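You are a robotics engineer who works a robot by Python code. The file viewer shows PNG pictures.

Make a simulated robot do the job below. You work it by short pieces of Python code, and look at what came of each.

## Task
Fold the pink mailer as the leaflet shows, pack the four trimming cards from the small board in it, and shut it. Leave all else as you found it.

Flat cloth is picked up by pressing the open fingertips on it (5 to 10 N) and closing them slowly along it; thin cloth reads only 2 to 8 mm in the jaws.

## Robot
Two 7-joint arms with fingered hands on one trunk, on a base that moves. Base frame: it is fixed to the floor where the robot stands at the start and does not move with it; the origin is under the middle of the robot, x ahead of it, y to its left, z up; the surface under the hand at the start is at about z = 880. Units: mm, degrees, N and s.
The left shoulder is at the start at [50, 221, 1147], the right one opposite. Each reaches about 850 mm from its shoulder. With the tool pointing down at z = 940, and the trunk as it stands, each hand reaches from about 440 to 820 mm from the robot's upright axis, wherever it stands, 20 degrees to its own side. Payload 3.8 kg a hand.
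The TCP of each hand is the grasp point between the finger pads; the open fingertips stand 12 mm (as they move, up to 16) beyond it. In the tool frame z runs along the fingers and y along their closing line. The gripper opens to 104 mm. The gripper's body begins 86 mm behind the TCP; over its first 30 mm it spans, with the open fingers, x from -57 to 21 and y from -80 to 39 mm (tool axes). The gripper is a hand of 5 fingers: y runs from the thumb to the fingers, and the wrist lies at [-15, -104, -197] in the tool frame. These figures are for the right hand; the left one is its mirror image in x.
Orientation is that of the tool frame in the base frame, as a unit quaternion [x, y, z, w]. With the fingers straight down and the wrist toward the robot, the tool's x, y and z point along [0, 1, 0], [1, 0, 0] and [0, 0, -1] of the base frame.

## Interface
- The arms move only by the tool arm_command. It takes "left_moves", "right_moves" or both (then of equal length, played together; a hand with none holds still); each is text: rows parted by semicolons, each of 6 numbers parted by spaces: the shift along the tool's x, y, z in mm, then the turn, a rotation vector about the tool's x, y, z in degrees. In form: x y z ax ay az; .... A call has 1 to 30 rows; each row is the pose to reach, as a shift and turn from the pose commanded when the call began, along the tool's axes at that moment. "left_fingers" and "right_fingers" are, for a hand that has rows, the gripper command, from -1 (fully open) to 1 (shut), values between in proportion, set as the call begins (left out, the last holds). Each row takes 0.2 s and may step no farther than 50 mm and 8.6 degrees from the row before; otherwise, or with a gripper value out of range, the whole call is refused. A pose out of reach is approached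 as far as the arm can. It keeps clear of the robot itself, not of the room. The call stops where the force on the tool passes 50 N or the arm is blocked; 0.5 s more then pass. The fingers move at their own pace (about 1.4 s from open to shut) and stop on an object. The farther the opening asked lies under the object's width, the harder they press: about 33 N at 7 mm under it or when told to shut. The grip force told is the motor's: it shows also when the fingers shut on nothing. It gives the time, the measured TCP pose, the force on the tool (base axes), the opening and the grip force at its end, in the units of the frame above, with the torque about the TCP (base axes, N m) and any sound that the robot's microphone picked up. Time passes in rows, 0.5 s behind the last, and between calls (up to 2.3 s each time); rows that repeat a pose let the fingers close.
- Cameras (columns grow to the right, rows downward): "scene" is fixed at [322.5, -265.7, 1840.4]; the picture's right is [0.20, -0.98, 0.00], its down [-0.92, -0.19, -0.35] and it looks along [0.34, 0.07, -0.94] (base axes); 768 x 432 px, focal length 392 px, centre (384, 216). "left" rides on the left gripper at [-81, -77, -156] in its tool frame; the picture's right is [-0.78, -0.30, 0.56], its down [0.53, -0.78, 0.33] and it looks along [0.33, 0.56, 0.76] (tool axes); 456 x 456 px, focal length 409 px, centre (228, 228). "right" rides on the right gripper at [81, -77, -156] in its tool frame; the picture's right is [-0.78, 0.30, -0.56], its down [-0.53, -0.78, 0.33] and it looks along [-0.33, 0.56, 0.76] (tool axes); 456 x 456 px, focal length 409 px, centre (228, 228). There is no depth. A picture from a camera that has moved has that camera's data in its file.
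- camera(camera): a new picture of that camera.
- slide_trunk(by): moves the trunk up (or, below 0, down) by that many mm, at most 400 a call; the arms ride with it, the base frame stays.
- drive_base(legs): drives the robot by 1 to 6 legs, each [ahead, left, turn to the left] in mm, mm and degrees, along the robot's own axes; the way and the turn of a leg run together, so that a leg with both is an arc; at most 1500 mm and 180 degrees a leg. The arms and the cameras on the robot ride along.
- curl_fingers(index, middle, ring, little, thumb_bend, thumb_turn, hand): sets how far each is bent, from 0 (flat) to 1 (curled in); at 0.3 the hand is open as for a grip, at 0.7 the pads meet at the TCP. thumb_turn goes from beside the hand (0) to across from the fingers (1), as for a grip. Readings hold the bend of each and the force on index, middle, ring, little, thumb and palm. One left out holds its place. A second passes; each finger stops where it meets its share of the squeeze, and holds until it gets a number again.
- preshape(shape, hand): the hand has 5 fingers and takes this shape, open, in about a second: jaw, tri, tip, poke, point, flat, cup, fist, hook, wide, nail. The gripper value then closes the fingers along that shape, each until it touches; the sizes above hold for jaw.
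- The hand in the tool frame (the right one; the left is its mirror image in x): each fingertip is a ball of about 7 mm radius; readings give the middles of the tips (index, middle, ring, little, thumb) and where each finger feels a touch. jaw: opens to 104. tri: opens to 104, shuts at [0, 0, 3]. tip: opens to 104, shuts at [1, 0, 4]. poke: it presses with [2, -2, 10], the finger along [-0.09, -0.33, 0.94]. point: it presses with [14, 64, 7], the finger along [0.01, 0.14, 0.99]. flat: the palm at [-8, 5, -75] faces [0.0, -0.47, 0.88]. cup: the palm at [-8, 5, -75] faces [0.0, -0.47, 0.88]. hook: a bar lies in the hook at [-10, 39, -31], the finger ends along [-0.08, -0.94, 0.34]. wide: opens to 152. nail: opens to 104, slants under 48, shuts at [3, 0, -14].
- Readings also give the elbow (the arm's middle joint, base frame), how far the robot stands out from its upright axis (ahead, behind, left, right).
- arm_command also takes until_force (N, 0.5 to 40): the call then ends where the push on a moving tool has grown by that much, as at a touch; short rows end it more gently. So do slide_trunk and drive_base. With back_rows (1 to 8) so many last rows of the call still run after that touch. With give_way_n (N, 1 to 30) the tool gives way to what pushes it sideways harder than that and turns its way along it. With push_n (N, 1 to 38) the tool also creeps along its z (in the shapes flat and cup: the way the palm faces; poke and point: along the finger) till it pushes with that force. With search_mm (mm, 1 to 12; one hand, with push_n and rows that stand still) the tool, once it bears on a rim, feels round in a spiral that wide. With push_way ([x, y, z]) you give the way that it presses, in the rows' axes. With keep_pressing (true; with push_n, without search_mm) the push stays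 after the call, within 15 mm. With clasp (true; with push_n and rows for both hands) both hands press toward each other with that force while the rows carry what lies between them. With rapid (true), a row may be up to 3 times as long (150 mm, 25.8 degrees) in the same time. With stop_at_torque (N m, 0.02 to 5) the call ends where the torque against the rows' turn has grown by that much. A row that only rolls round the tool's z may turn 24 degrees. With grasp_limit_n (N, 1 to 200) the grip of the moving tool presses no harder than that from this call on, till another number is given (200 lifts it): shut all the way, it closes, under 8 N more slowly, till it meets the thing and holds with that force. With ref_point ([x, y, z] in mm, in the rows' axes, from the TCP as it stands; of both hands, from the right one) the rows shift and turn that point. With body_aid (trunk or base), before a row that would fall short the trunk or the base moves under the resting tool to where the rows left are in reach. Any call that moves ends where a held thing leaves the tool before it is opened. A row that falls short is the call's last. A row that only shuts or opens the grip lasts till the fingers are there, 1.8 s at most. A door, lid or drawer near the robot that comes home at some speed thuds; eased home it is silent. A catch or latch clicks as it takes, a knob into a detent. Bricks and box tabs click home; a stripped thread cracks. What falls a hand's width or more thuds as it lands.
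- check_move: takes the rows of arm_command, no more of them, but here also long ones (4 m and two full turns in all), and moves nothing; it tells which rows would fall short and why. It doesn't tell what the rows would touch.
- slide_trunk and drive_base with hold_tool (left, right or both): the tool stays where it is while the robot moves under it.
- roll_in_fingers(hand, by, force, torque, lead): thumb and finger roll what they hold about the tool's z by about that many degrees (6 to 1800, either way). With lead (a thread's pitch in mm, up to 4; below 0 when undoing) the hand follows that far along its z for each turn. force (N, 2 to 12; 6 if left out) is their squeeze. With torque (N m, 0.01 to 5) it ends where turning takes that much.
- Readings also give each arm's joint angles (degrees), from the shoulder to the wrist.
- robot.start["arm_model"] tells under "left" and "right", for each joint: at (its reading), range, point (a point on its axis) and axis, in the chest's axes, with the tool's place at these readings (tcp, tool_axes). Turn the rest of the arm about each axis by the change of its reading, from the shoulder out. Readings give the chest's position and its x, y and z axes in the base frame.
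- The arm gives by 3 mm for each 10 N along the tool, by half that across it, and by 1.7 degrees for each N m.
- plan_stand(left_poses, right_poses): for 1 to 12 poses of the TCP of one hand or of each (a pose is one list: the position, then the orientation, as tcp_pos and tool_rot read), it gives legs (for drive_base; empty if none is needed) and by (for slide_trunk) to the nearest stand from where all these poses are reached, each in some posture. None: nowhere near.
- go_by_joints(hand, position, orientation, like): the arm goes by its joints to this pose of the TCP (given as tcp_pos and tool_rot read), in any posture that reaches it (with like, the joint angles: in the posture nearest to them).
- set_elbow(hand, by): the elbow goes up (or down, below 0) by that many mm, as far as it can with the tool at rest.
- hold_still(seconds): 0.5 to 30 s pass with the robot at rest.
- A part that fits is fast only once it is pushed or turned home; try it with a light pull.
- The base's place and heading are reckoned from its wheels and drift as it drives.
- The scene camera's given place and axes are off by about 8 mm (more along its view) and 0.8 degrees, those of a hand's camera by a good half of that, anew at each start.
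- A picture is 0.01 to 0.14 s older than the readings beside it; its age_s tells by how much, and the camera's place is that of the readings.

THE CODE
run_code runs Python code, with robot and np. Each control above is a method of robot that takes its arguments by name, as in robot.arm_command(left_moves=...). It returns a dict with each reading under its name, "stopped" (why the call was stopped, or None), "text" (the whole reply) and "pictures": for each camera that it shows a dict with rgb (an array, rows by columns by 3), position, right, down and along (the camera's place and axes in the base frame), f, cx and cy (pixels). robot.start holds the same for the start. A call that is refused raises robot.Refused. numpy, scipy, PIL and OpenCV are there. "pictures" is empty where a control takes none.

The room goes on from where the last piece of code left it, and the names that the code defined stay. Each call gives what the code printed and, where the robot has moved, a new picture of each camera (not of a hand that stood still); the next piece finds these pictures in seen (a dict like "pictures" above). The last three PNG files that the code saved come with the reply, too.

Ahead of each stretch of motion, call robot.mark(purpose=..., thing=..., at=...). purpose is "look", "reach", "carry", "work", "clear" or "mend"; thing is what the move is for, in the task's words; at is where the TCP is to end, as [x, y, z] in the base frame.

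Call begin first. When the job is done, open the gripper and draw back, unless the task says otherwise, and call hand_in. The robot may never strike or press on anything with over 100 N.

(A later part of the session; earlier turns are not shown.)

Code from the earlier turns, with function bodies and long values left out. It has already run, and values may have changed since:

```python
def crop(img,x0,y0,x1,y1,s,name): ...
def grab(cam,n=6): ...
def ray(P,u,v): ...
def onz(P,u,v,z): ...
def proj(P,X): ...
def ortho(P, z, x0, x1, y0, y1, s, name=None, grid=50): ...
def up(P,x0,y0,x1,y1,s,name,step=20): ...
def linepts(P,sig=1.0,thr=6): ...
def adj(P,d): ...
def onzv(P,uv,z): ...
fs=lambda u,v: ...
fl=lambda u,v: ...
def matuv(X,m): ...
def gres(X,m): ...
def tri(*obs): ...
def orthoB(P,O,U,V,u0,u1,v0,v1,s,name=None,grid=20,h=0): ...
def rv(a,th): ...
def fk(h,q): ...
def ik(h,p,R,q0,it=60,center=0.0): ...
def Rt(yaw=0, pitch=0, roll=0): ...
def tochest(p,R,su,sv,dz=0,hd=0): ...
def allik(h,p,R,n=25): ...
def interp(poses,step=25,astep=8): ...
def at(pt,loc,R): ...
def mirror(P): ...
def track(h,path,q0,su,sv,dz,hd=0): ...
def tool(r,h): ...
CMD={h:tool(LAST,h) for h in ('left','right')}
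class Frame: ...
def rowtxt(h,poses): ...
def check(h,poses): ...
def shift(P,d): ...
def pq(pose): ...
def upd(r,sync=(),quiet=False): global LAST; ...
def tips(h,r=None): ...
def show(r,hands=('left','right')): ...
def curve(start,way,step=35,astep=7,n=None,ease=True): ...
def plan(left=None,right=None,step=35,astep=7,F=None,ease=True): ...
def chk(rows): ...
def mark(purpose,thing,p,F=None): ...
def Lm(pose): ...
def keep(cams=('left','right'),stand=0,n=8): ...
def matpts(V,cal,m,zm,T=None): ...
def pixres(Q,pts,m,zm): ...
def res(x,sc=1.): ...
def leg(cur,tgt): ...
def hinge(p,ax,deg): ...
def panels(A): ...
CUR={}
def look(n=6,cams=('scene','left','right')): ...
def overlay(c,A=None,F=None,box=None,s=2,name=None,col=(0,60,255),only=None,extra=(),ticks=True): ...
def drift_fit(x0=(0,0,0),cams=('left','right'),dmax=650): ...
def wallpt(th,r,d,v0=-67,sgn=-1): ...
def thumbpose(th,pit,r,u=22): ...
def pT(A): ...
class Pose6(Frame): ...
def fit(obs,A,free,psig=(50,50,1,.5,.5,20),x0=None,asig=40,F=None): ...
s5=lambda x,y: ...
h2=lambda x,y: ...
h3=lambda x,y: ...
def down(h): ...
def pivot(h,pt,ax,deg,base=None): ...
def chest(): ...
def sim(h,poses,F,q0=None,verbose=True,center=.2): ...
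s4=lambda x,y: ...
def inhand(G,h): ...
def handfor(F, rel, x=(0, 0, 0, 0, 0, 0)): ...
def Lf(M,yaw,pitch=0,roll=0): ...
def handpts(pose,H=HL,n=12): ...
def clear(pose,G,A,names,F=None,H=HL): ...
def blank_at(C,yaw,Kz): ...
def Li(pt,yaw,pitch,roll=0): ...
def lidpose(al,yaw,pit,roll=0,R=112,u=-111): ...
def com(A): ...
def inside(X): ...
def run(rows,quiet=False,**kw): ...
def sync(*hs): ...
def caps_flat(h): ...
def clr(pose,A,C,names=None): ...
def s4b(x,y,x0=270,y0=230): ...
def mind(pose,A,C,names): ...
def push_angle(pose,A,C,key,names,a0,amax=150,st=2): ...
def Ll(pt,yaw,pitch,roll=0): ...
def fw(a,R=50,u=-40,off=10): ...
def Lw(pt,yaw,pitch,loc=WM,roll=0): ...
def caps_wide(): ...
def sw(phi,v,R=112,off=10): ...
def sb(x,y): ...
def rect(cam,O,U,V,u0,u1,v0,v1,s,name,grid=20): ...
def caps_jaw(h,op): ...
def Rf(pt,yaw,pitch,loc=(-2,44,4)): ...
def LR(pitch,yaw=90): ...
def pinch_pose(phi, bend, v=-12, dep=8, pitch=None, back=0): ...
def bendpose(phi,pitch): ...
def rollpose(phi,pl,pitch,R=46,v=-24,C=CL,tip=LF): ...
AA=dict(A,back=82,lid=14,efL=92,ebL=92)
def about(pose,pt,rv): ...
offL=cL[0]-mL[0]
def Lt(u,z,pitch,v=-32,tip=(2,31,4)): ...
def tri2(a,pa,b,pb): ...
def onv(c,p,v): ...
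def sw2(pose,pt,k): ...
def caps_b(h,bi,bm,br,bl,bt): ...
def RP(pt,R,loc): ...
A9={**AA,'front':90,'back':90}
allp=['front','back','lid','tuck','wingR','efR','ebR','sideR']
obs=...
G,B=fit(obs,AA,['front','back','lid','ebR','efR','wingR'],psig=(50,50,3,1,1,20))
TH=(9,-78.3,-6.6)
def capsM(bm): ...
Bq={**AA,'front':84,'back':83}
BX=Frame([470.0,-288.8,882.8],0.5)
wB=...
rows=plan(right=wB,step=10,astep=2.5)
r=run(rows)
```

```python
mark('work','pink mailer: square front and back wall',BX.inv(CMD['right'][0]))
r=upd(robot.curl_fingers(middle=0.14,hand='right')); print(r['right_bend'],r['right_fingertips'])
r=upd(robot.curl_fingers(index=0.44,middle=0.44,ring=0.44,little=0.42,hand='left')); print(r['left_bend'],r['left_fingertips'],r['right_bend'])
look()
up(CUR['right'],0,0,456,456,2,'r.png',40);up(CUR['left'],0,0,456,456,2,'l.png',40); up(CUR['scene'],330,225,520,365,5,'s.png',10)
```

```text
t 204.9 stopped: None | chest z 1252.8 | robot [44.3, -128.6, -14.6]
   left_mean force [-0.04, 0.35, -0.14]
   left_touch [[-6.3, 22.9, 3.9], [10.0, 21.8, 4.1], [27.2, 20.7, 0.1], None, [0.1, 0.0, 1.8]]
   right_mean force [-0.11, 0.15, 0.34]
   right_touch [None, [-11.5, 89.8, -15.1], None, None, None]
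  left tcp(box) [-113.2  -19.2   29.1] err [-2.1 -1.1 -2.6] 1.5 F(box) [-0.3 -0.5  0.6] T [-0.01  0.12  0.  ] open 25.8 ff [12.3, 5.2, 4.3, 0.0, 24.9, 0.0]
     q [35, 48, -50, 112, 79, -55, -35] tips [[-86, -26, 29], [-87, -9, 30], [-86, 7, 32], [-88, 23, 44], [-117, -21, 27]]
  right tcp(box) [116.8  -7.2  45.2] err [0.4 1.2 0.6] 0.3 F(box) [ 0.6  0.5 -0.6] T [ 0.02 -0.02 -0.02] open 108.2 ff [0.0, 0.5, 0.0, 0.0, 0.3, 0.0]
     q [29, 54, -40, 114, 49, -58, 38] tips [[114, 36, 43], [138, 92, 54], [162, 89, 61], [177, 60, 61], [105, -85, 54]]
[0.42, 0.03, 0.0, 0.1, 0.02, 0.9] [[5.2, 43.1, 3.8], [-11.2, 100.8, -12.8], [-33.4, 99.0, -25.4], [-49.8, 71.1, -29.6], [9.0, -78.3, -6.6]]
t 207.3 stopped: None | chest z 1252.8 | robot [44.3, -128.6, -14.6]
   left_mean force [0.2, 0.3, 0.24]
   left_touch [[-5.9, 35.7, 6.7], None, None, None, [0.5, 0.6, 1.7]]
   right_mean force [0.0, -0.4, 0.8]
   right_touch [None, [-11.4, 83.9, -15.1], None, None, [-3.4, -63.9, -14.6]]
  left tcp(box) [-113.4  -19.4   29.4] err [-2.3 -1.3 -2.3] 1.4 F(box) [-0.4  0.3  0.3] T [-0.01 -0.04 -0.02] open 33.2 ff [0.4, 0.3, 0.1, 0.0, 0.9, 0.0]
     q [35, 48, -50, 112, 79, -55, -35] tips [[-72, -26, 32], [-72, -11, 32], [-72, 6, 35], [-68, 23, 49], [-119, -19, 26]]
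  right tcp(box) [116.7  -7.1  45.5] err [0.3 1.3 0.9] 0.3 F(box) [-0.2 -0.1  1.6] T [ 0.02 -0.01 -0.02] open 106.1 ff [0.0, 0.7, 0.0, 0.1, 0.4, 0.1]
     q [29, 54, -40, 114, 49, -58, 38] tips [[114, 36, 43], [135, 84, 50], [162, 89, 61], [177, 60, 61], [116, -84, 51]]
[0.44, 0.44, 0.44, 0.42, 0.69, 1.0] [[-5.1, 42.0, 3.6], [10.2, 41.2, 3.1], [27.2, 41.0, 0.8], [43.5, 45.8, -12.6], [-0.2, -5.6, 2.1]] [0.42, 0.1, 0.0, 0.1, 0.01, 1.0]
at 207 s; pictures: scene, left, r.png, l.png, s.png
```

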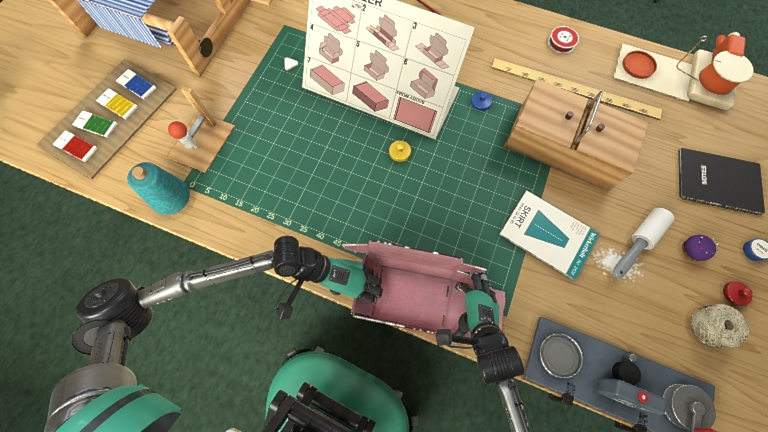

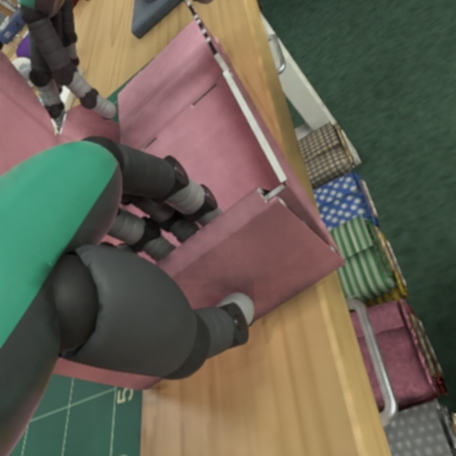

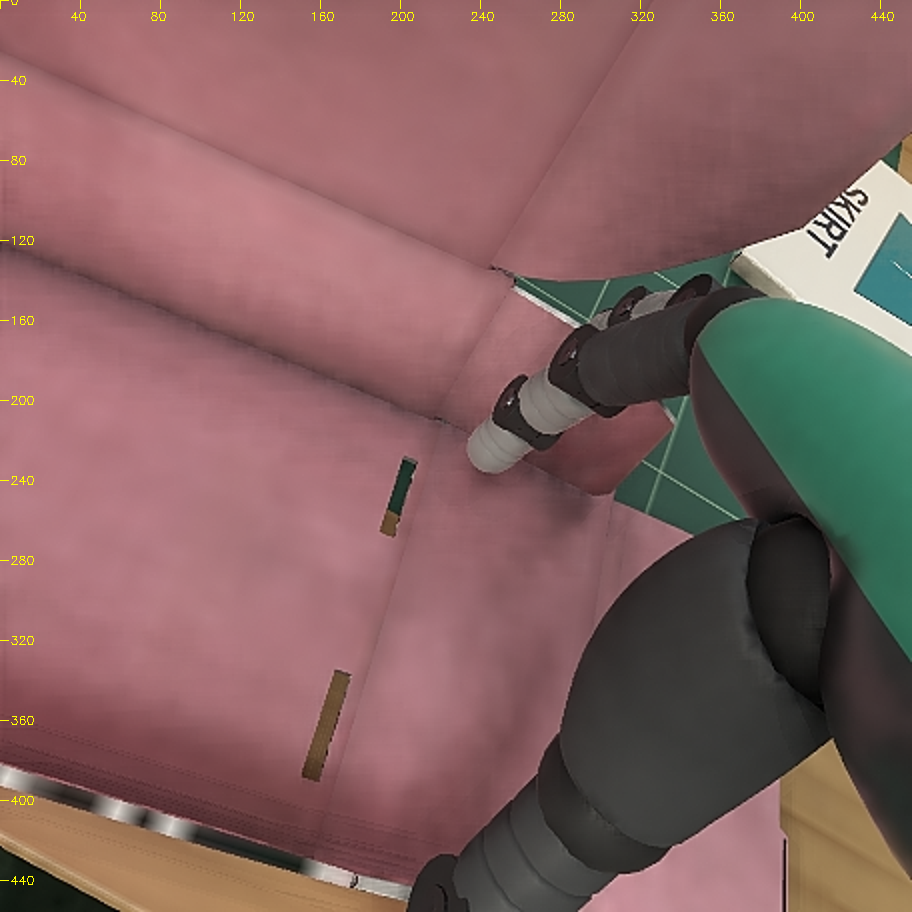

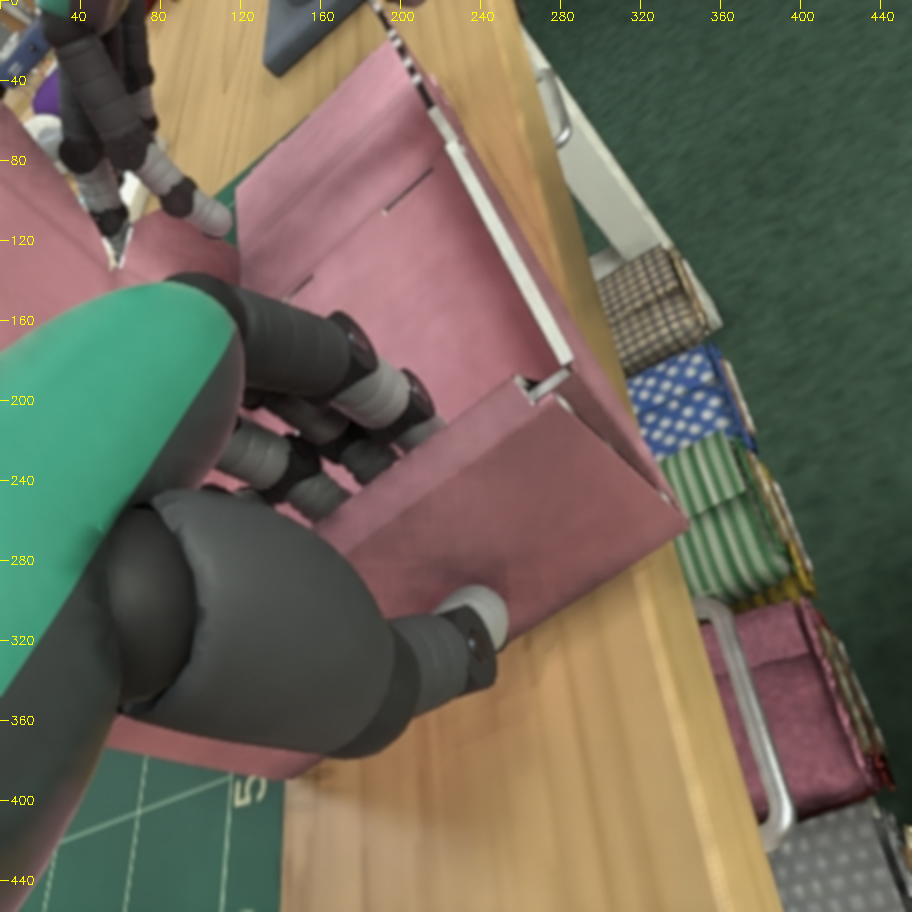

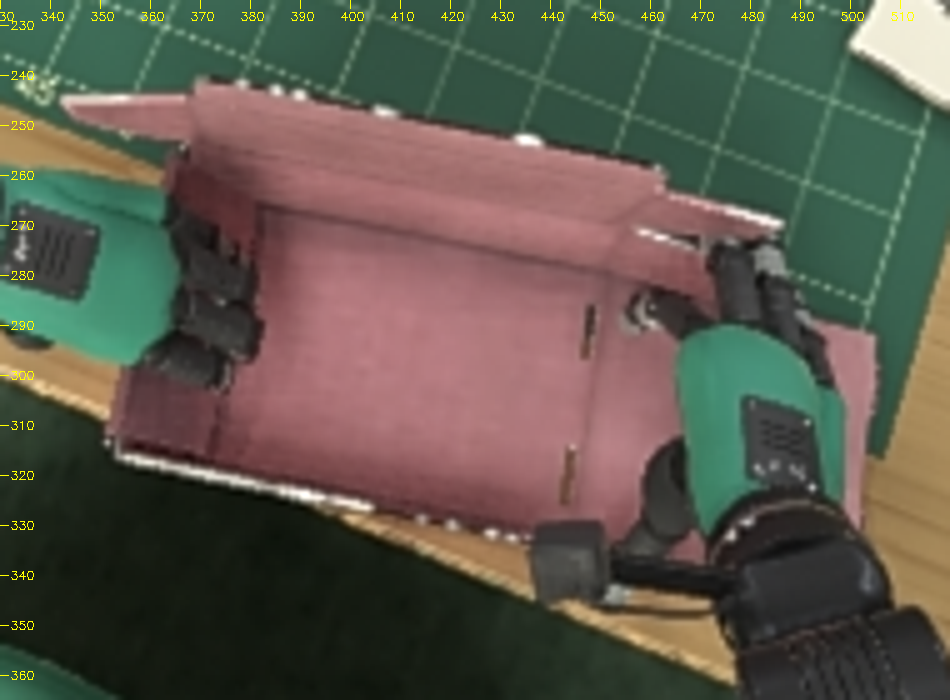

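```python
r=upd(robot.curl_fingers(middle=0.24,hand='right')); print(r['right_bend'],r['right_fingertips'])
look()
up(CUR['right'],0,0,456,456,2,'r.png',40);up(CUR['left'],0,0,456,456,2,'l.png',40); up(CUR['scene'],330,225,520,365,5,'s.png',10)
```

```text
t 208.8 stopped: None | chest z 1253.2 | robot [44.3, -128.5, -14.6]
   left_mean force [0.08, 0.52, 0.25]
   left_touch [[-5.2, 34.5, 3.7], None, None, None, [0.1, -1.4, 2.4]]
   right_mean force [0.25, -0.6, 1.59]
   right_touch [None, [-11.2, 70.8, -15.0], None, None, [0.0, -66.2, -12.7]]
  left tcp(box) [-113.3  -19.7   29.4] err [-2.2 -1.6 -2.3] 1.4 F(box) [-0.9  0.2 -0.8] T [ 0.01 -0.02  0.  ] open 31.0 ff [1.2, 0.0, 0.0, 0.0, 1.9, 0.0]
     q [35, 48, -50, 112, 79, -55, -35] tips [[-74, -27, 33], [-72, -11, 32], [-72, 6, 35], [-68, 22, 49], [-120, -20, 27]]
  right tcp(box) [117.7  -8.6  45.4] err [ 1.3 -0.2  0.8] 0.4 F(box) [1.  0.3 2. ] T [ 0.05 -0.01  0.01] open 106.4 ff [0.0, 1.6, 0.1, 0.0, 1.0, 0.0]
     q [29, 54, -39, 114, 49, -58, 38] tips [[115, 35, 43], [134, 69, 43], [163, 88, 61], [178, 59, 61], [115, -86, 52]]
[0.42, 0.19, 0.0, 0.1, 0.0, 1.0] [[5.2, 43.1, 3.8], [-10.8, 78.3, -0.6], [-33.4, 99.0, -25.4], [-49.8, 71.1, -29.6], [-0.6, -77.1, -7.0]]
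at 209 s; pictures: scene, r.png, l.png, s.png
```

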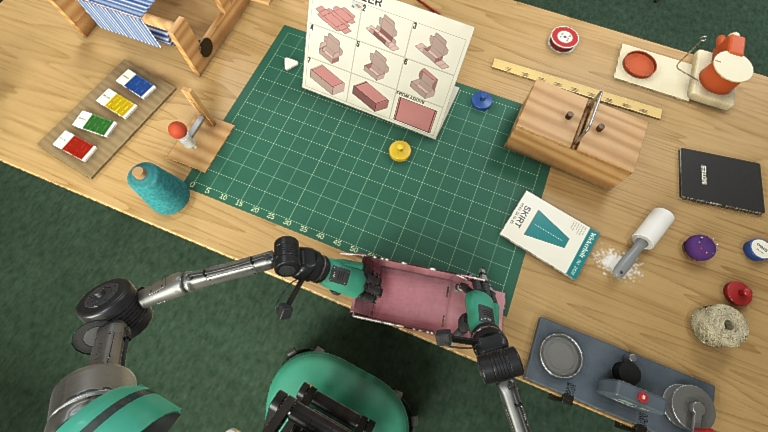

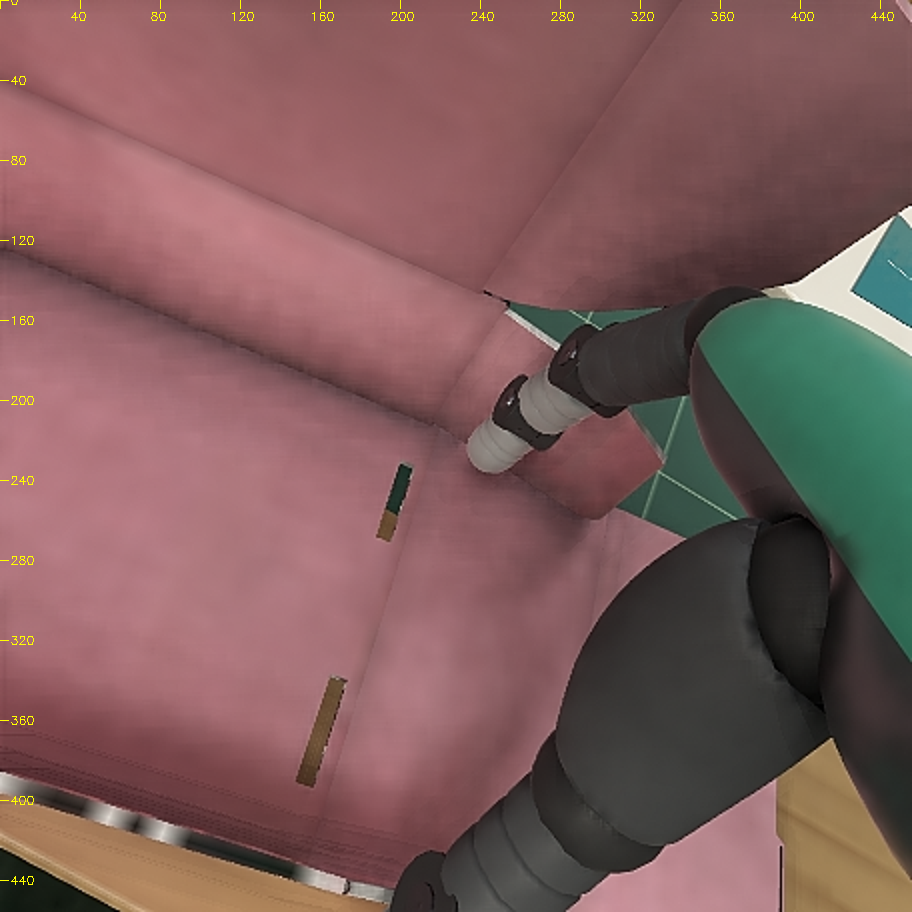

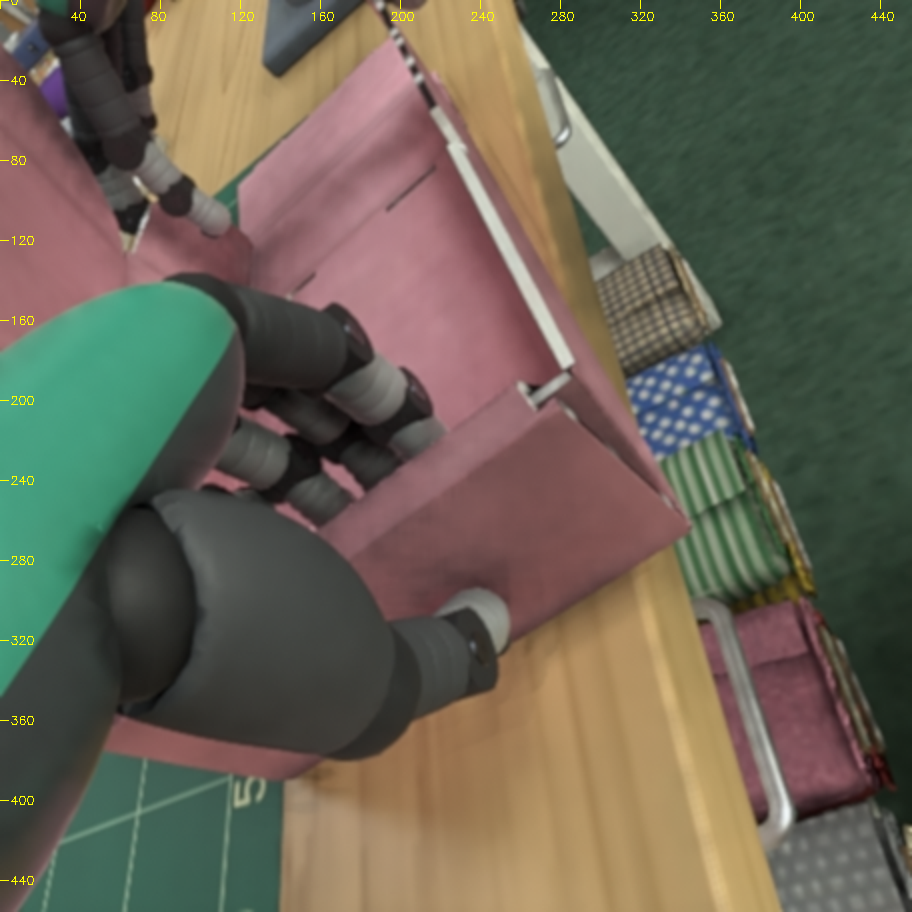

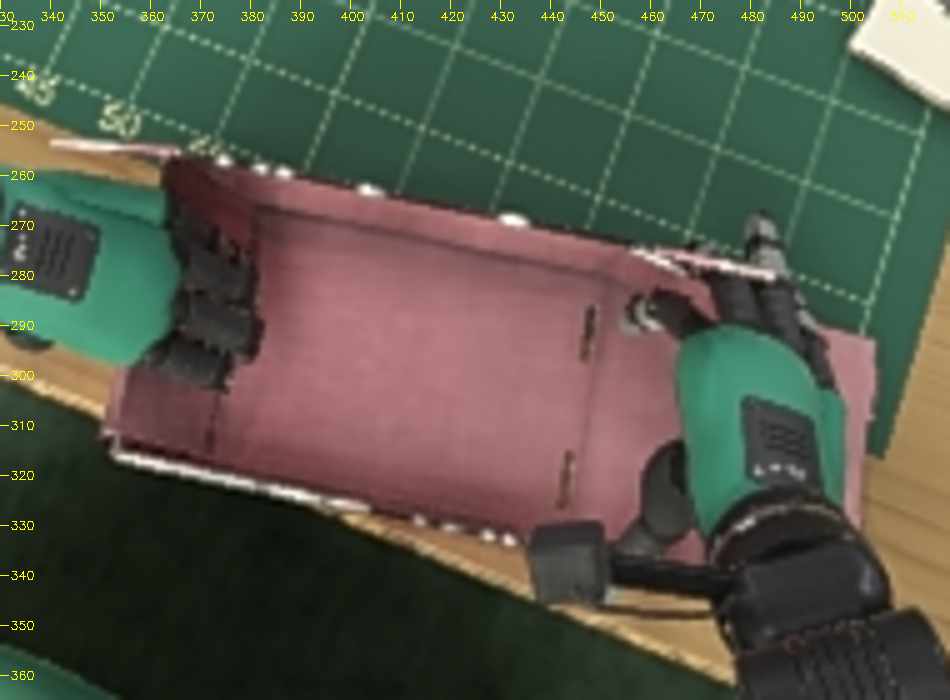

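```python
mark('work','pink mailer: press the left tabs into their slots',BX.inv(CMD['left'][0]))
r=upd(robot.curl_fingers(index=0.72,middle=0.72,ring=0.72,little=0.62,hand='left')); print(r['left_bend'],r['left_fingertips'],r['right_bend'])
print([l for l in r['text'].split('\n') if 'sound' in l or 'click' in l or 'heard' in l])
look()
up(CUR['right'],0,0,456,456,2,'r.png',40);up(CUR['left'],0,0,456,456,2,'l.png',40); up(CUR['scene'],330,225,520,365,5,'s.png',10)
```

```text
t 210.9 stopped: None | chest z 1253.2 | robot [44.3, -128.6, -14.6]
   left_mean force [-0.46, -0.43, 0.18]
   left_touch [None, [10.5, 1.3, 2.0], [27.0, 1.8, -4.9], None, [-1.3, -7.2, 4.5]]
   right_mean force [0.5, 0.0, 1.03]
   right_touch [None, [-10.8, 68.4, -14.5], None, None, [-24.8, -59.1, -13.4]]
  left tcp(box) [-113.4  -18.3   29.4] err [-2.3 -0.2 -2.3] 1.5 F(box) [-0.9 -0.8  0.9] T [-0.05  0.08 -0.17] open 25.6 ff [0.0, 6.2, 3.9, 0.1, 10.5, 0.1]
     q [35, 48, -50, 111, 79, -55, -35] tips [[-85, -26, 29], [-107, -8, 27], [-106, 9, 33], [-94, 24, 44], [-124, -20, 25]]
  right tcp(box) [118.   -8.5  44.9] err [ 1.6 -0.1  0.3] 0.4 F(box) [1.2 0.4 1.6] T [-0.06  0.04  0.12] open 103.9 ff [0.0, 1.0, 0.0, 0.0, 1.6, 0.1]
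     q [29, 54, -40, 114, 49, -58, 38] tips [[115, 35, 42], [133, 67, 41], [163, 88, 60], [178, 59, 60], [145, -77, 48]]
[0.53, 0.7, 0.71, 0.62, 0.65, 1.0] [[-6.3, 28.0, 5.0], [10.1, 5.9, 3.1], [27.6, 6.6, -2.6], [43.0, 19.9, -11.8], [-2.0, -11.5, 2.8]] [0.42, 0.2, 0.0, 0.1, 0.12, 1.0]
[]
at 211 s; pictures: scene, left, r.png, l.png, s.png
```

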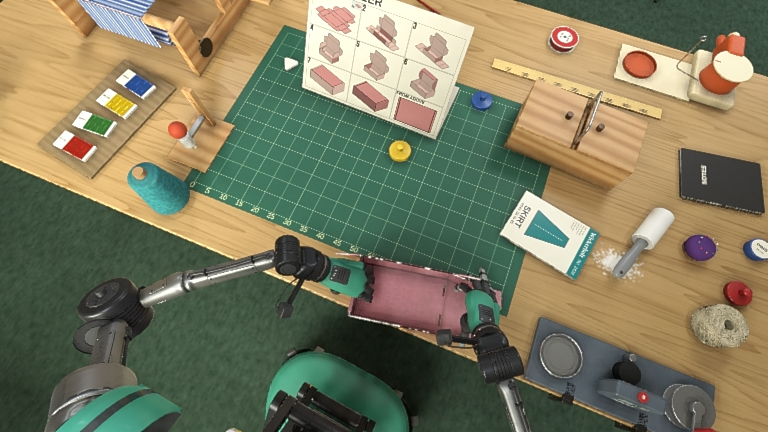

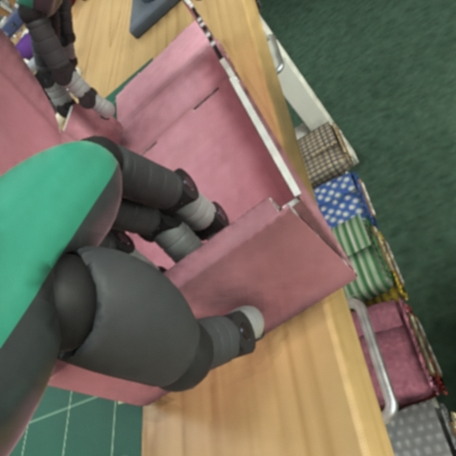

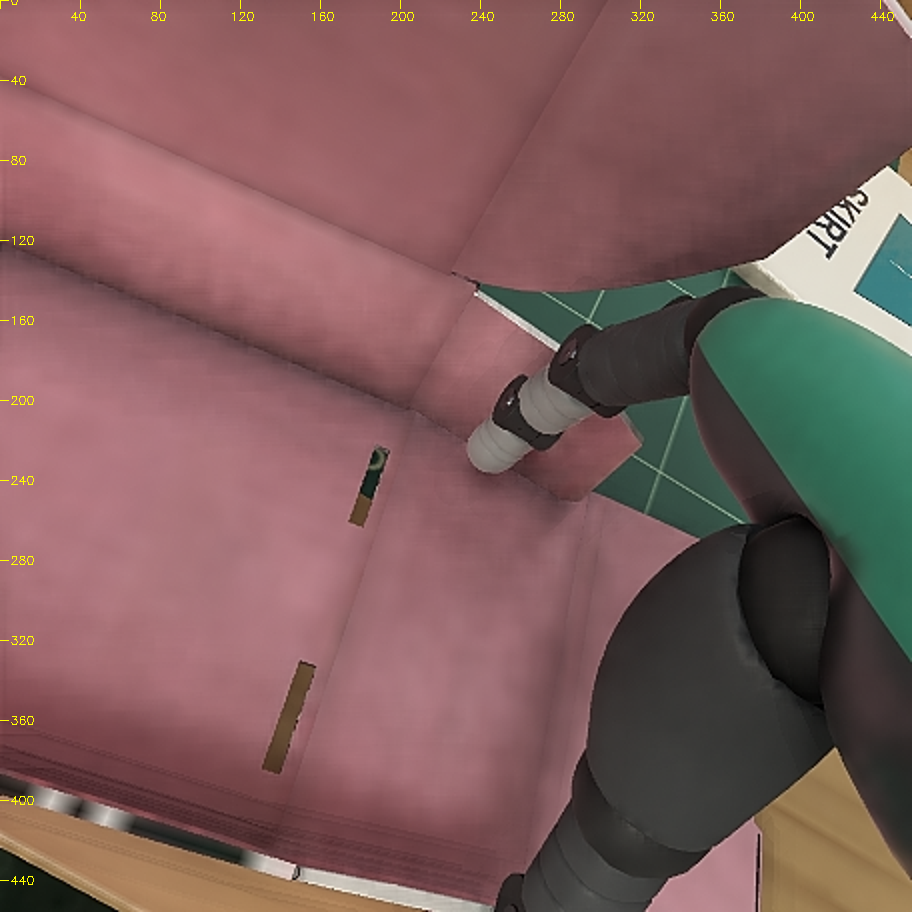

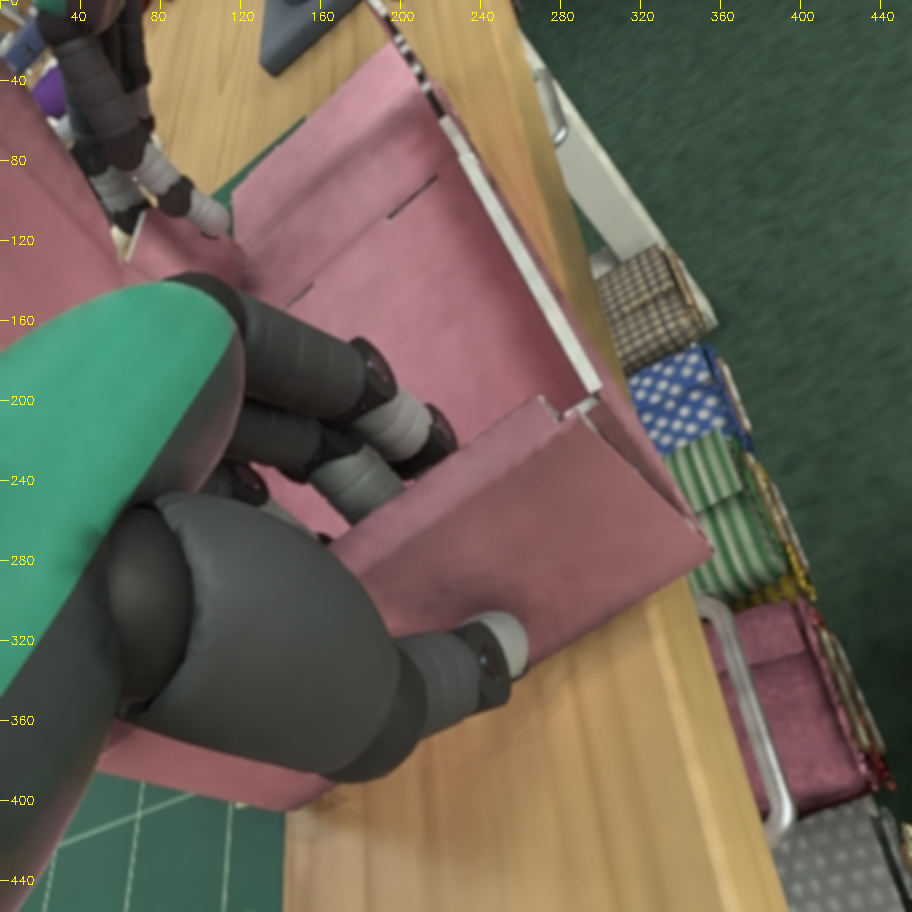

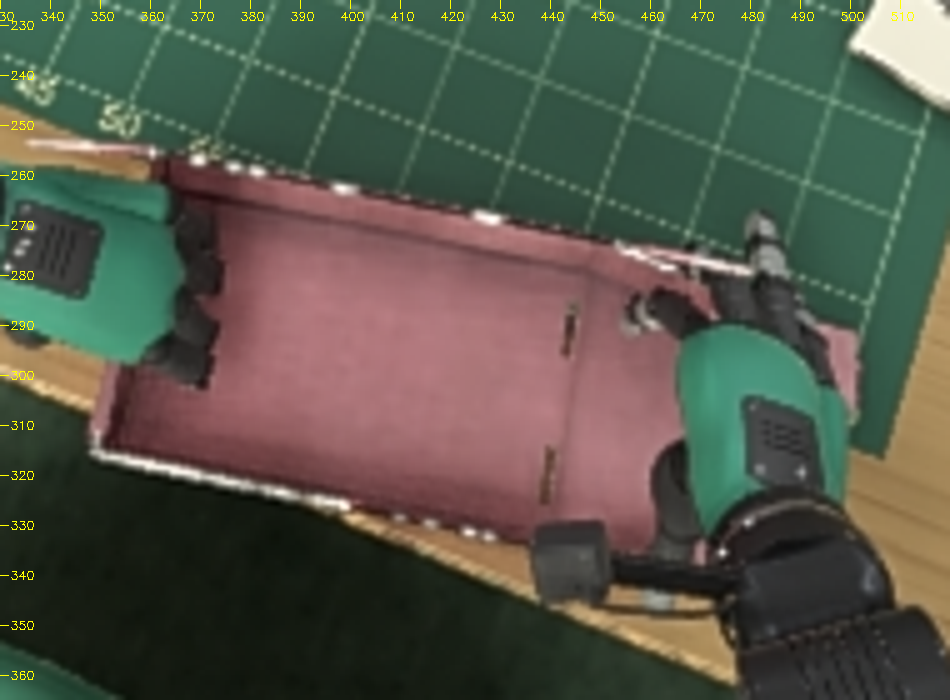

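```python
print(r['text'][:200]); print([k for k in r.keys()]); print(r['text'][-500:])
up(CUR['left'],255,180,315,240,15,'l.png',5)
```

```text
time_s: 210.9
left_tcp_pos: [450.7, -175.6, 912.2]
left_tool_rot: [0.997, -0.014, -0.002, 0.074]
left_wrist_force: [-0.8, 0.9, 0.9]
left_mean force: [-0.46, -0.43, 0.18]
left_wrist_torque: [0.08, 0.05
['stopped', 'text', 'time_s', 'left_tcp_pos', 'left_tool_rot', 'left_wrist_force', 'left_mean force', 'left_wrist_torque', 'left_opening', 'left_gripper_force', 'left_shape', 'left_bend', 'left_finger forces', 'left_fingertips', 'left_touch', 'left_joint angles', 'left_elbow', 'right_tcp_pos', 'right_tool_rot', 'right_wrist_force', 'right_mean force', 'right_wrist_torque', 'right_opening', 'right_gripper_force', 'right_shape', 'right_bend', 'right_finger forces', 'right_fingertips', 'right_touch', 'right_joint angles', 'right_elbow', 'trunk travel left (down, up)', 'robot x, y, heading', 'stands out', 'chest position', 'chest axes', 'pictures']
.0], [-33.4, 99.0, -25.4], [-49.8, 71.1, -29.6], [-29.5, -67.1, -10.3]]
right_touch: [-, [-10.8, 68.4, -14.5], -, -, [-24.8, -59.1, -13.4]]
right_joint angles: [29.4, 54.3, -39.5, 114.1, 49.3, -58.0, 38.1]
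right_elbow: [56.2, -594.3, 1095.5]
trunk travel left (down, up): [-325.0, 131.0]
robot x, y, heading: [44.3, -128.6, -14.6]
stands out: [590.0, 363.0, 502.0, 527.0]
chest position: [28.8, -126.2, 1253.2]
chest axes: [[0.9662, -0.2532, -0.0476], [0.2535, 0.9673, 0.0], [0.046, -0.0121, 0.9989]]
at 211 s; pictures: l.png
```

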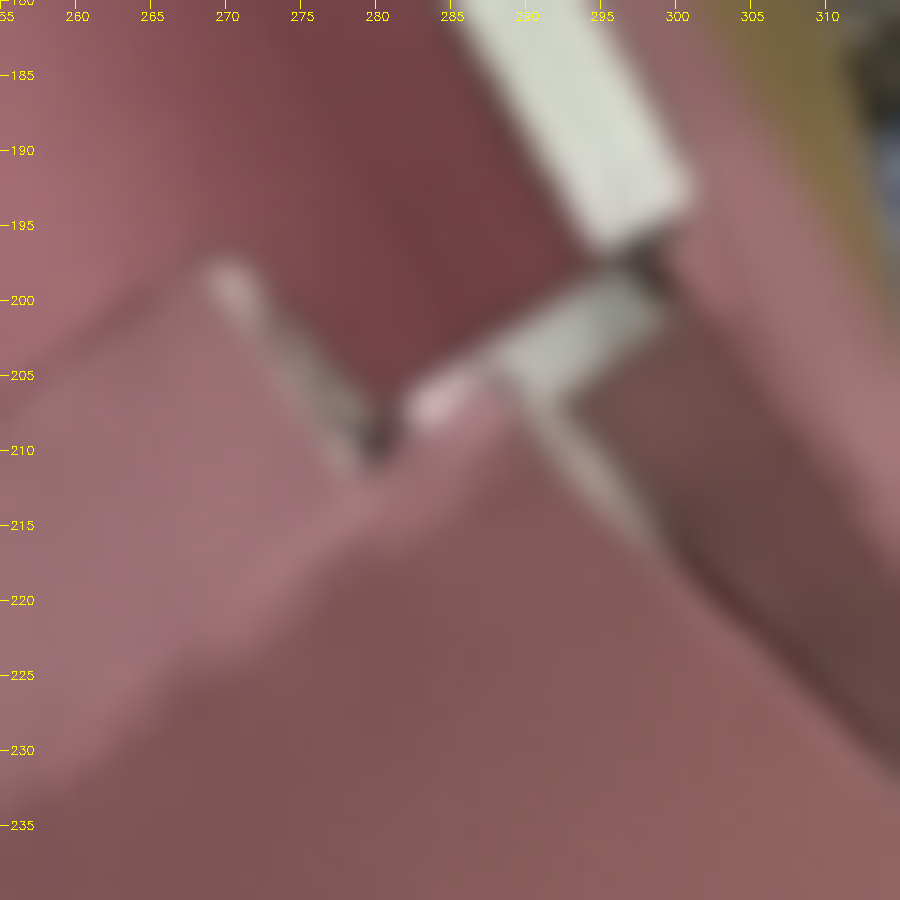

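```python
def snd(r): 
    ks=[k for k in r if k not in KEYS0]; print('extra keys:',{k:r[k] for k in ks})
KEYS0=set(r.keys())
c=BX.invp(CMD['left']); pt=np.array([-120,-20,26.])+offL
way=[about((c[0]-[0,0,dz],c[1]),pt,[0,a,0]) for a,dz in ((3,.8),(6,1.6),(9,2.4),(12,3.2),(15,4))]
mark('work','pink mailer: press the left tabs into their slots',way[-1][0])
rows={'left':[BX.w(w) for w in way]}
r=run(rows); snd(r); print(r['left_bend'],r['left_fingertips'],r['right_bend'])
look()
up(CUR['right'],0,0,456,456,2,'r.png',40);up(CUR['left'],0,0,456,456,2,'l.png',40); up(CUR['scene'],330,225,520,365,5,'s.png',10)
```

```text
t 212.0 stopped: stopped in row 2 (right hand): the held thing left the tool; the commanded pose is now the measured one | chest z 1253.2 | robot [44.3, -128.6, -14.6]
   left_touch [None, [9.5, -0.1, 0.9], [26.6, 0.1, -3.9], None, [-2.7, -9.4, 4.3]]
   right_touch [None, [-10.5, 69.0, -13.4], None, None, None]
  left tcp(box) [-113.2  -18.7   29.5] err [0. 0. 0.] 0.0 F(box) [ 0.1 -0.4  1. ] T [-0.09  0.13 -0.16] open 27.9 ff [0.1, 9.5, 3.4, 0.1, 12.0, 0.0]
     q [36, 48, -50, 111, 79, -56, -35] tips [[-85, -26, 28], [-107, -11, 28], [-107, 7, 33], [-93, 22, 44], [-126, -21, 24]]
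  right tcp(box) [117.6  -8.4  44.9] err [1.2 0.  0.3] 0.4 F(box) [ 0.1  0.2 -0.7] T [0.   0.01 0.  ] open 107.4 ff [0.0, 0.9, 0.0, 0.0, 0.3, 0.0]
     q [29, 54, -40, 114, 49, -58, 38] tips [[114, 35, 42], [132, 67, 41], [163, 88, 61], [178, 59, 61], [142, -83, 48]]
extra keys: {"left joints allow a turn about the tool's z of": [160.0, -140.0], 'stopped in row 2 (right hand)': 'the held thing left the tool; the commanded pose is now the measured one'}
[0.53, 0.71, 0.72, 0.62, 0.65, 1.0] [[-6.3, 28.0, 5.0], [8.2, 5.3, 1.9], [26.4, 5.1, -3.3], [41.5, 19.7, -12.1], [-2.4, -13.8, 3.2]] [0.42, 0.2, 0.0, 0.1, 0.0, 1.0]
at 212 s; pictures: scene, r.png, l.png, s.png
```

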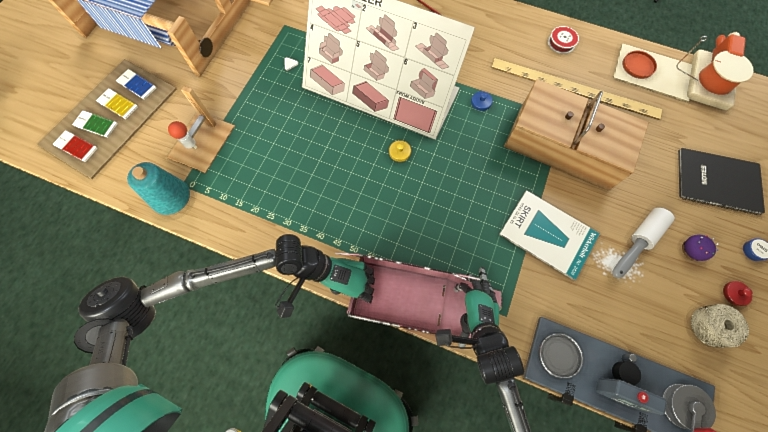

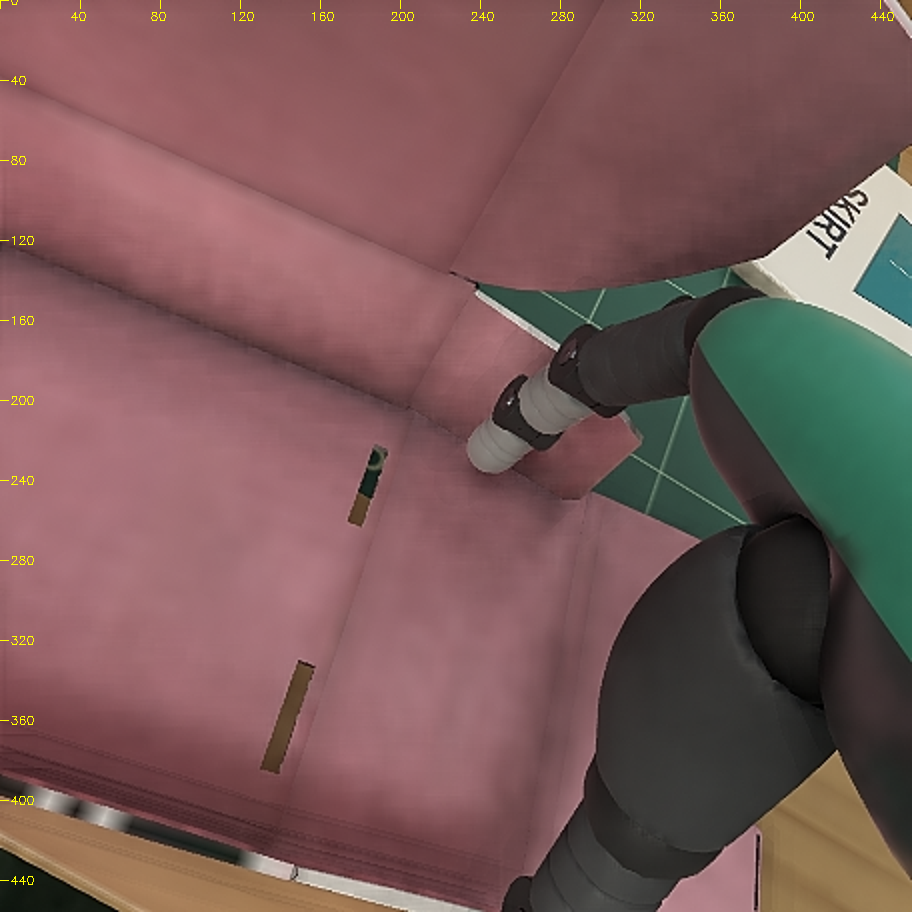

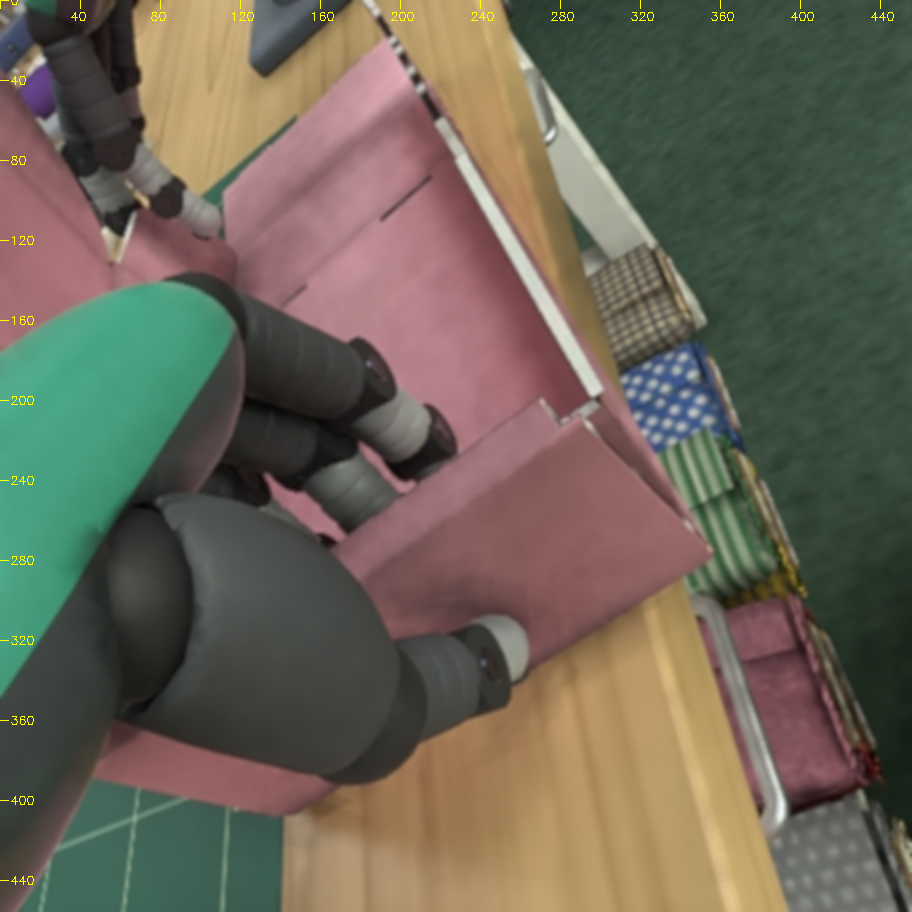

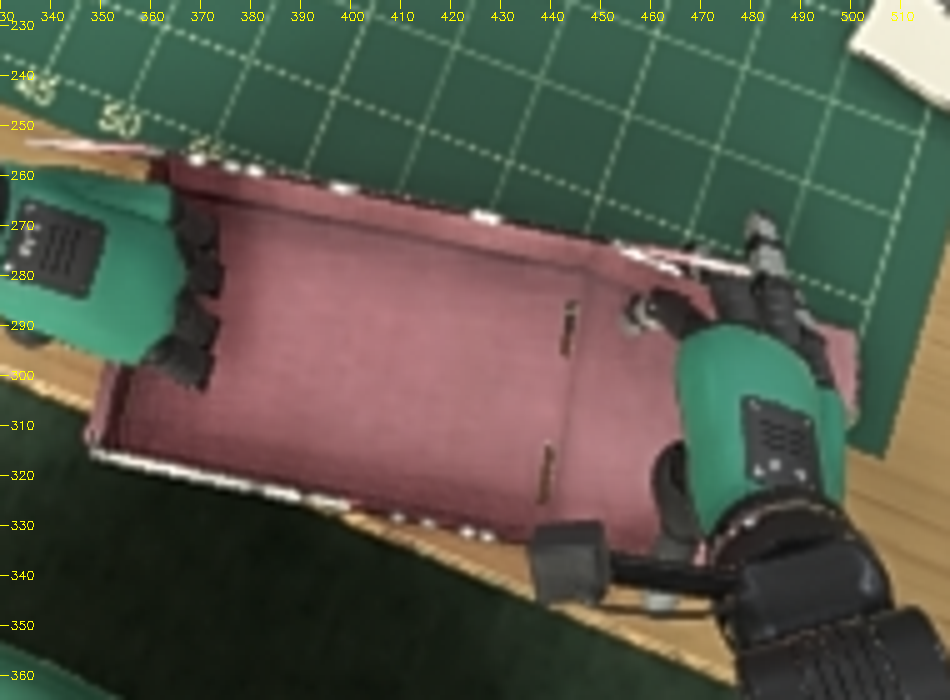

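```python
sync('left','right'); KEYS0|={"left joints allow a turn about the tool's z of","right joints allow a turn about the tool's z of"}
c=BX.invp(CMD['left']); pt=np.array([-120,-20,26.])
way=[about((c[0]-[0,0,dz],c[1]),pt,[0,a,0]) for a,dz in ((3,1),(6,2),(9,3),(12,4),(14,5))]
mark('work','pink mailer: press the left tabs into their slots',way[-1][0])
rows={'left':[BX.w(w) for w in way]}
r=run(rows); snd(r); print(r['left_bend'],r['left_fingertips'],r['right_bend'])
look()
up(CUR['right'],0,0,456,456,2,'r.png',40);up(CUR['left'],0,0,456,456,2,'l.png',40); up(CUR['scene'],330,225,520,365,5,'s.png',10)
```

```text
t 213.5 stopped: None | chest z 1253.2 | robot [44.4, -128.6, -14.6]
   left_touch [None, [9.2, 0.1, 2.6], [26.1, -2.1, -5.1], None, [-1.3, -8.9, 2.8]]
   right_touch [None, [-9.9, 68.1, -3.1], None, None, None]
  left tcp(box) [-112.   -19.6   26.6] err [ 1.8 -0.9  3.7] 0.3 F(box) [1.2 1.  8.2] T [ 0.    0.09 -0.15] open 28.2 ff [0.0, 6.3, 4.0, 0.0, 9.5, 0.0]
     q [44, 42, -56, 109, 70, -70, -24] tips [[-85, -27, 19], [-107, -9, 25], [-108, 7, 31], [-89, 21, 36], [-126, -21, 25]]
  right tcp(box) [117.   -7.8  45.6] err [-0.6  0.6  0.7] 0.1 F(box) [ 0.7  0.9 -0.3] T [-0.   -0.02  0.01] open 107.4 ff [0.0, 0.6, 0.0, 0.1, 0.2, 0.0]
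     q [29, 54, -40, 114, 49, -58, 38] tips [[114, 36, 43], [132, 67, 42], [162, 89, 61], [177, 60, 61], [142, -82, 49]]
extra keys: {}
[0.53, 0.72, 0.72, 0.62, 0.66, 1.0] [[-6.3, 28.0, 5.0], [10.5, 4.6, 1.2], [26.3, 2.8, -5.3], [41.5, 19.7, -12.1], [-2.4, -13.8, 3.2]] [0.42, 0.2, 0.0, 0.1, 0.0, 1.0]
at 214 s; pictures: scene, left, r.png, l.png, s.png
```

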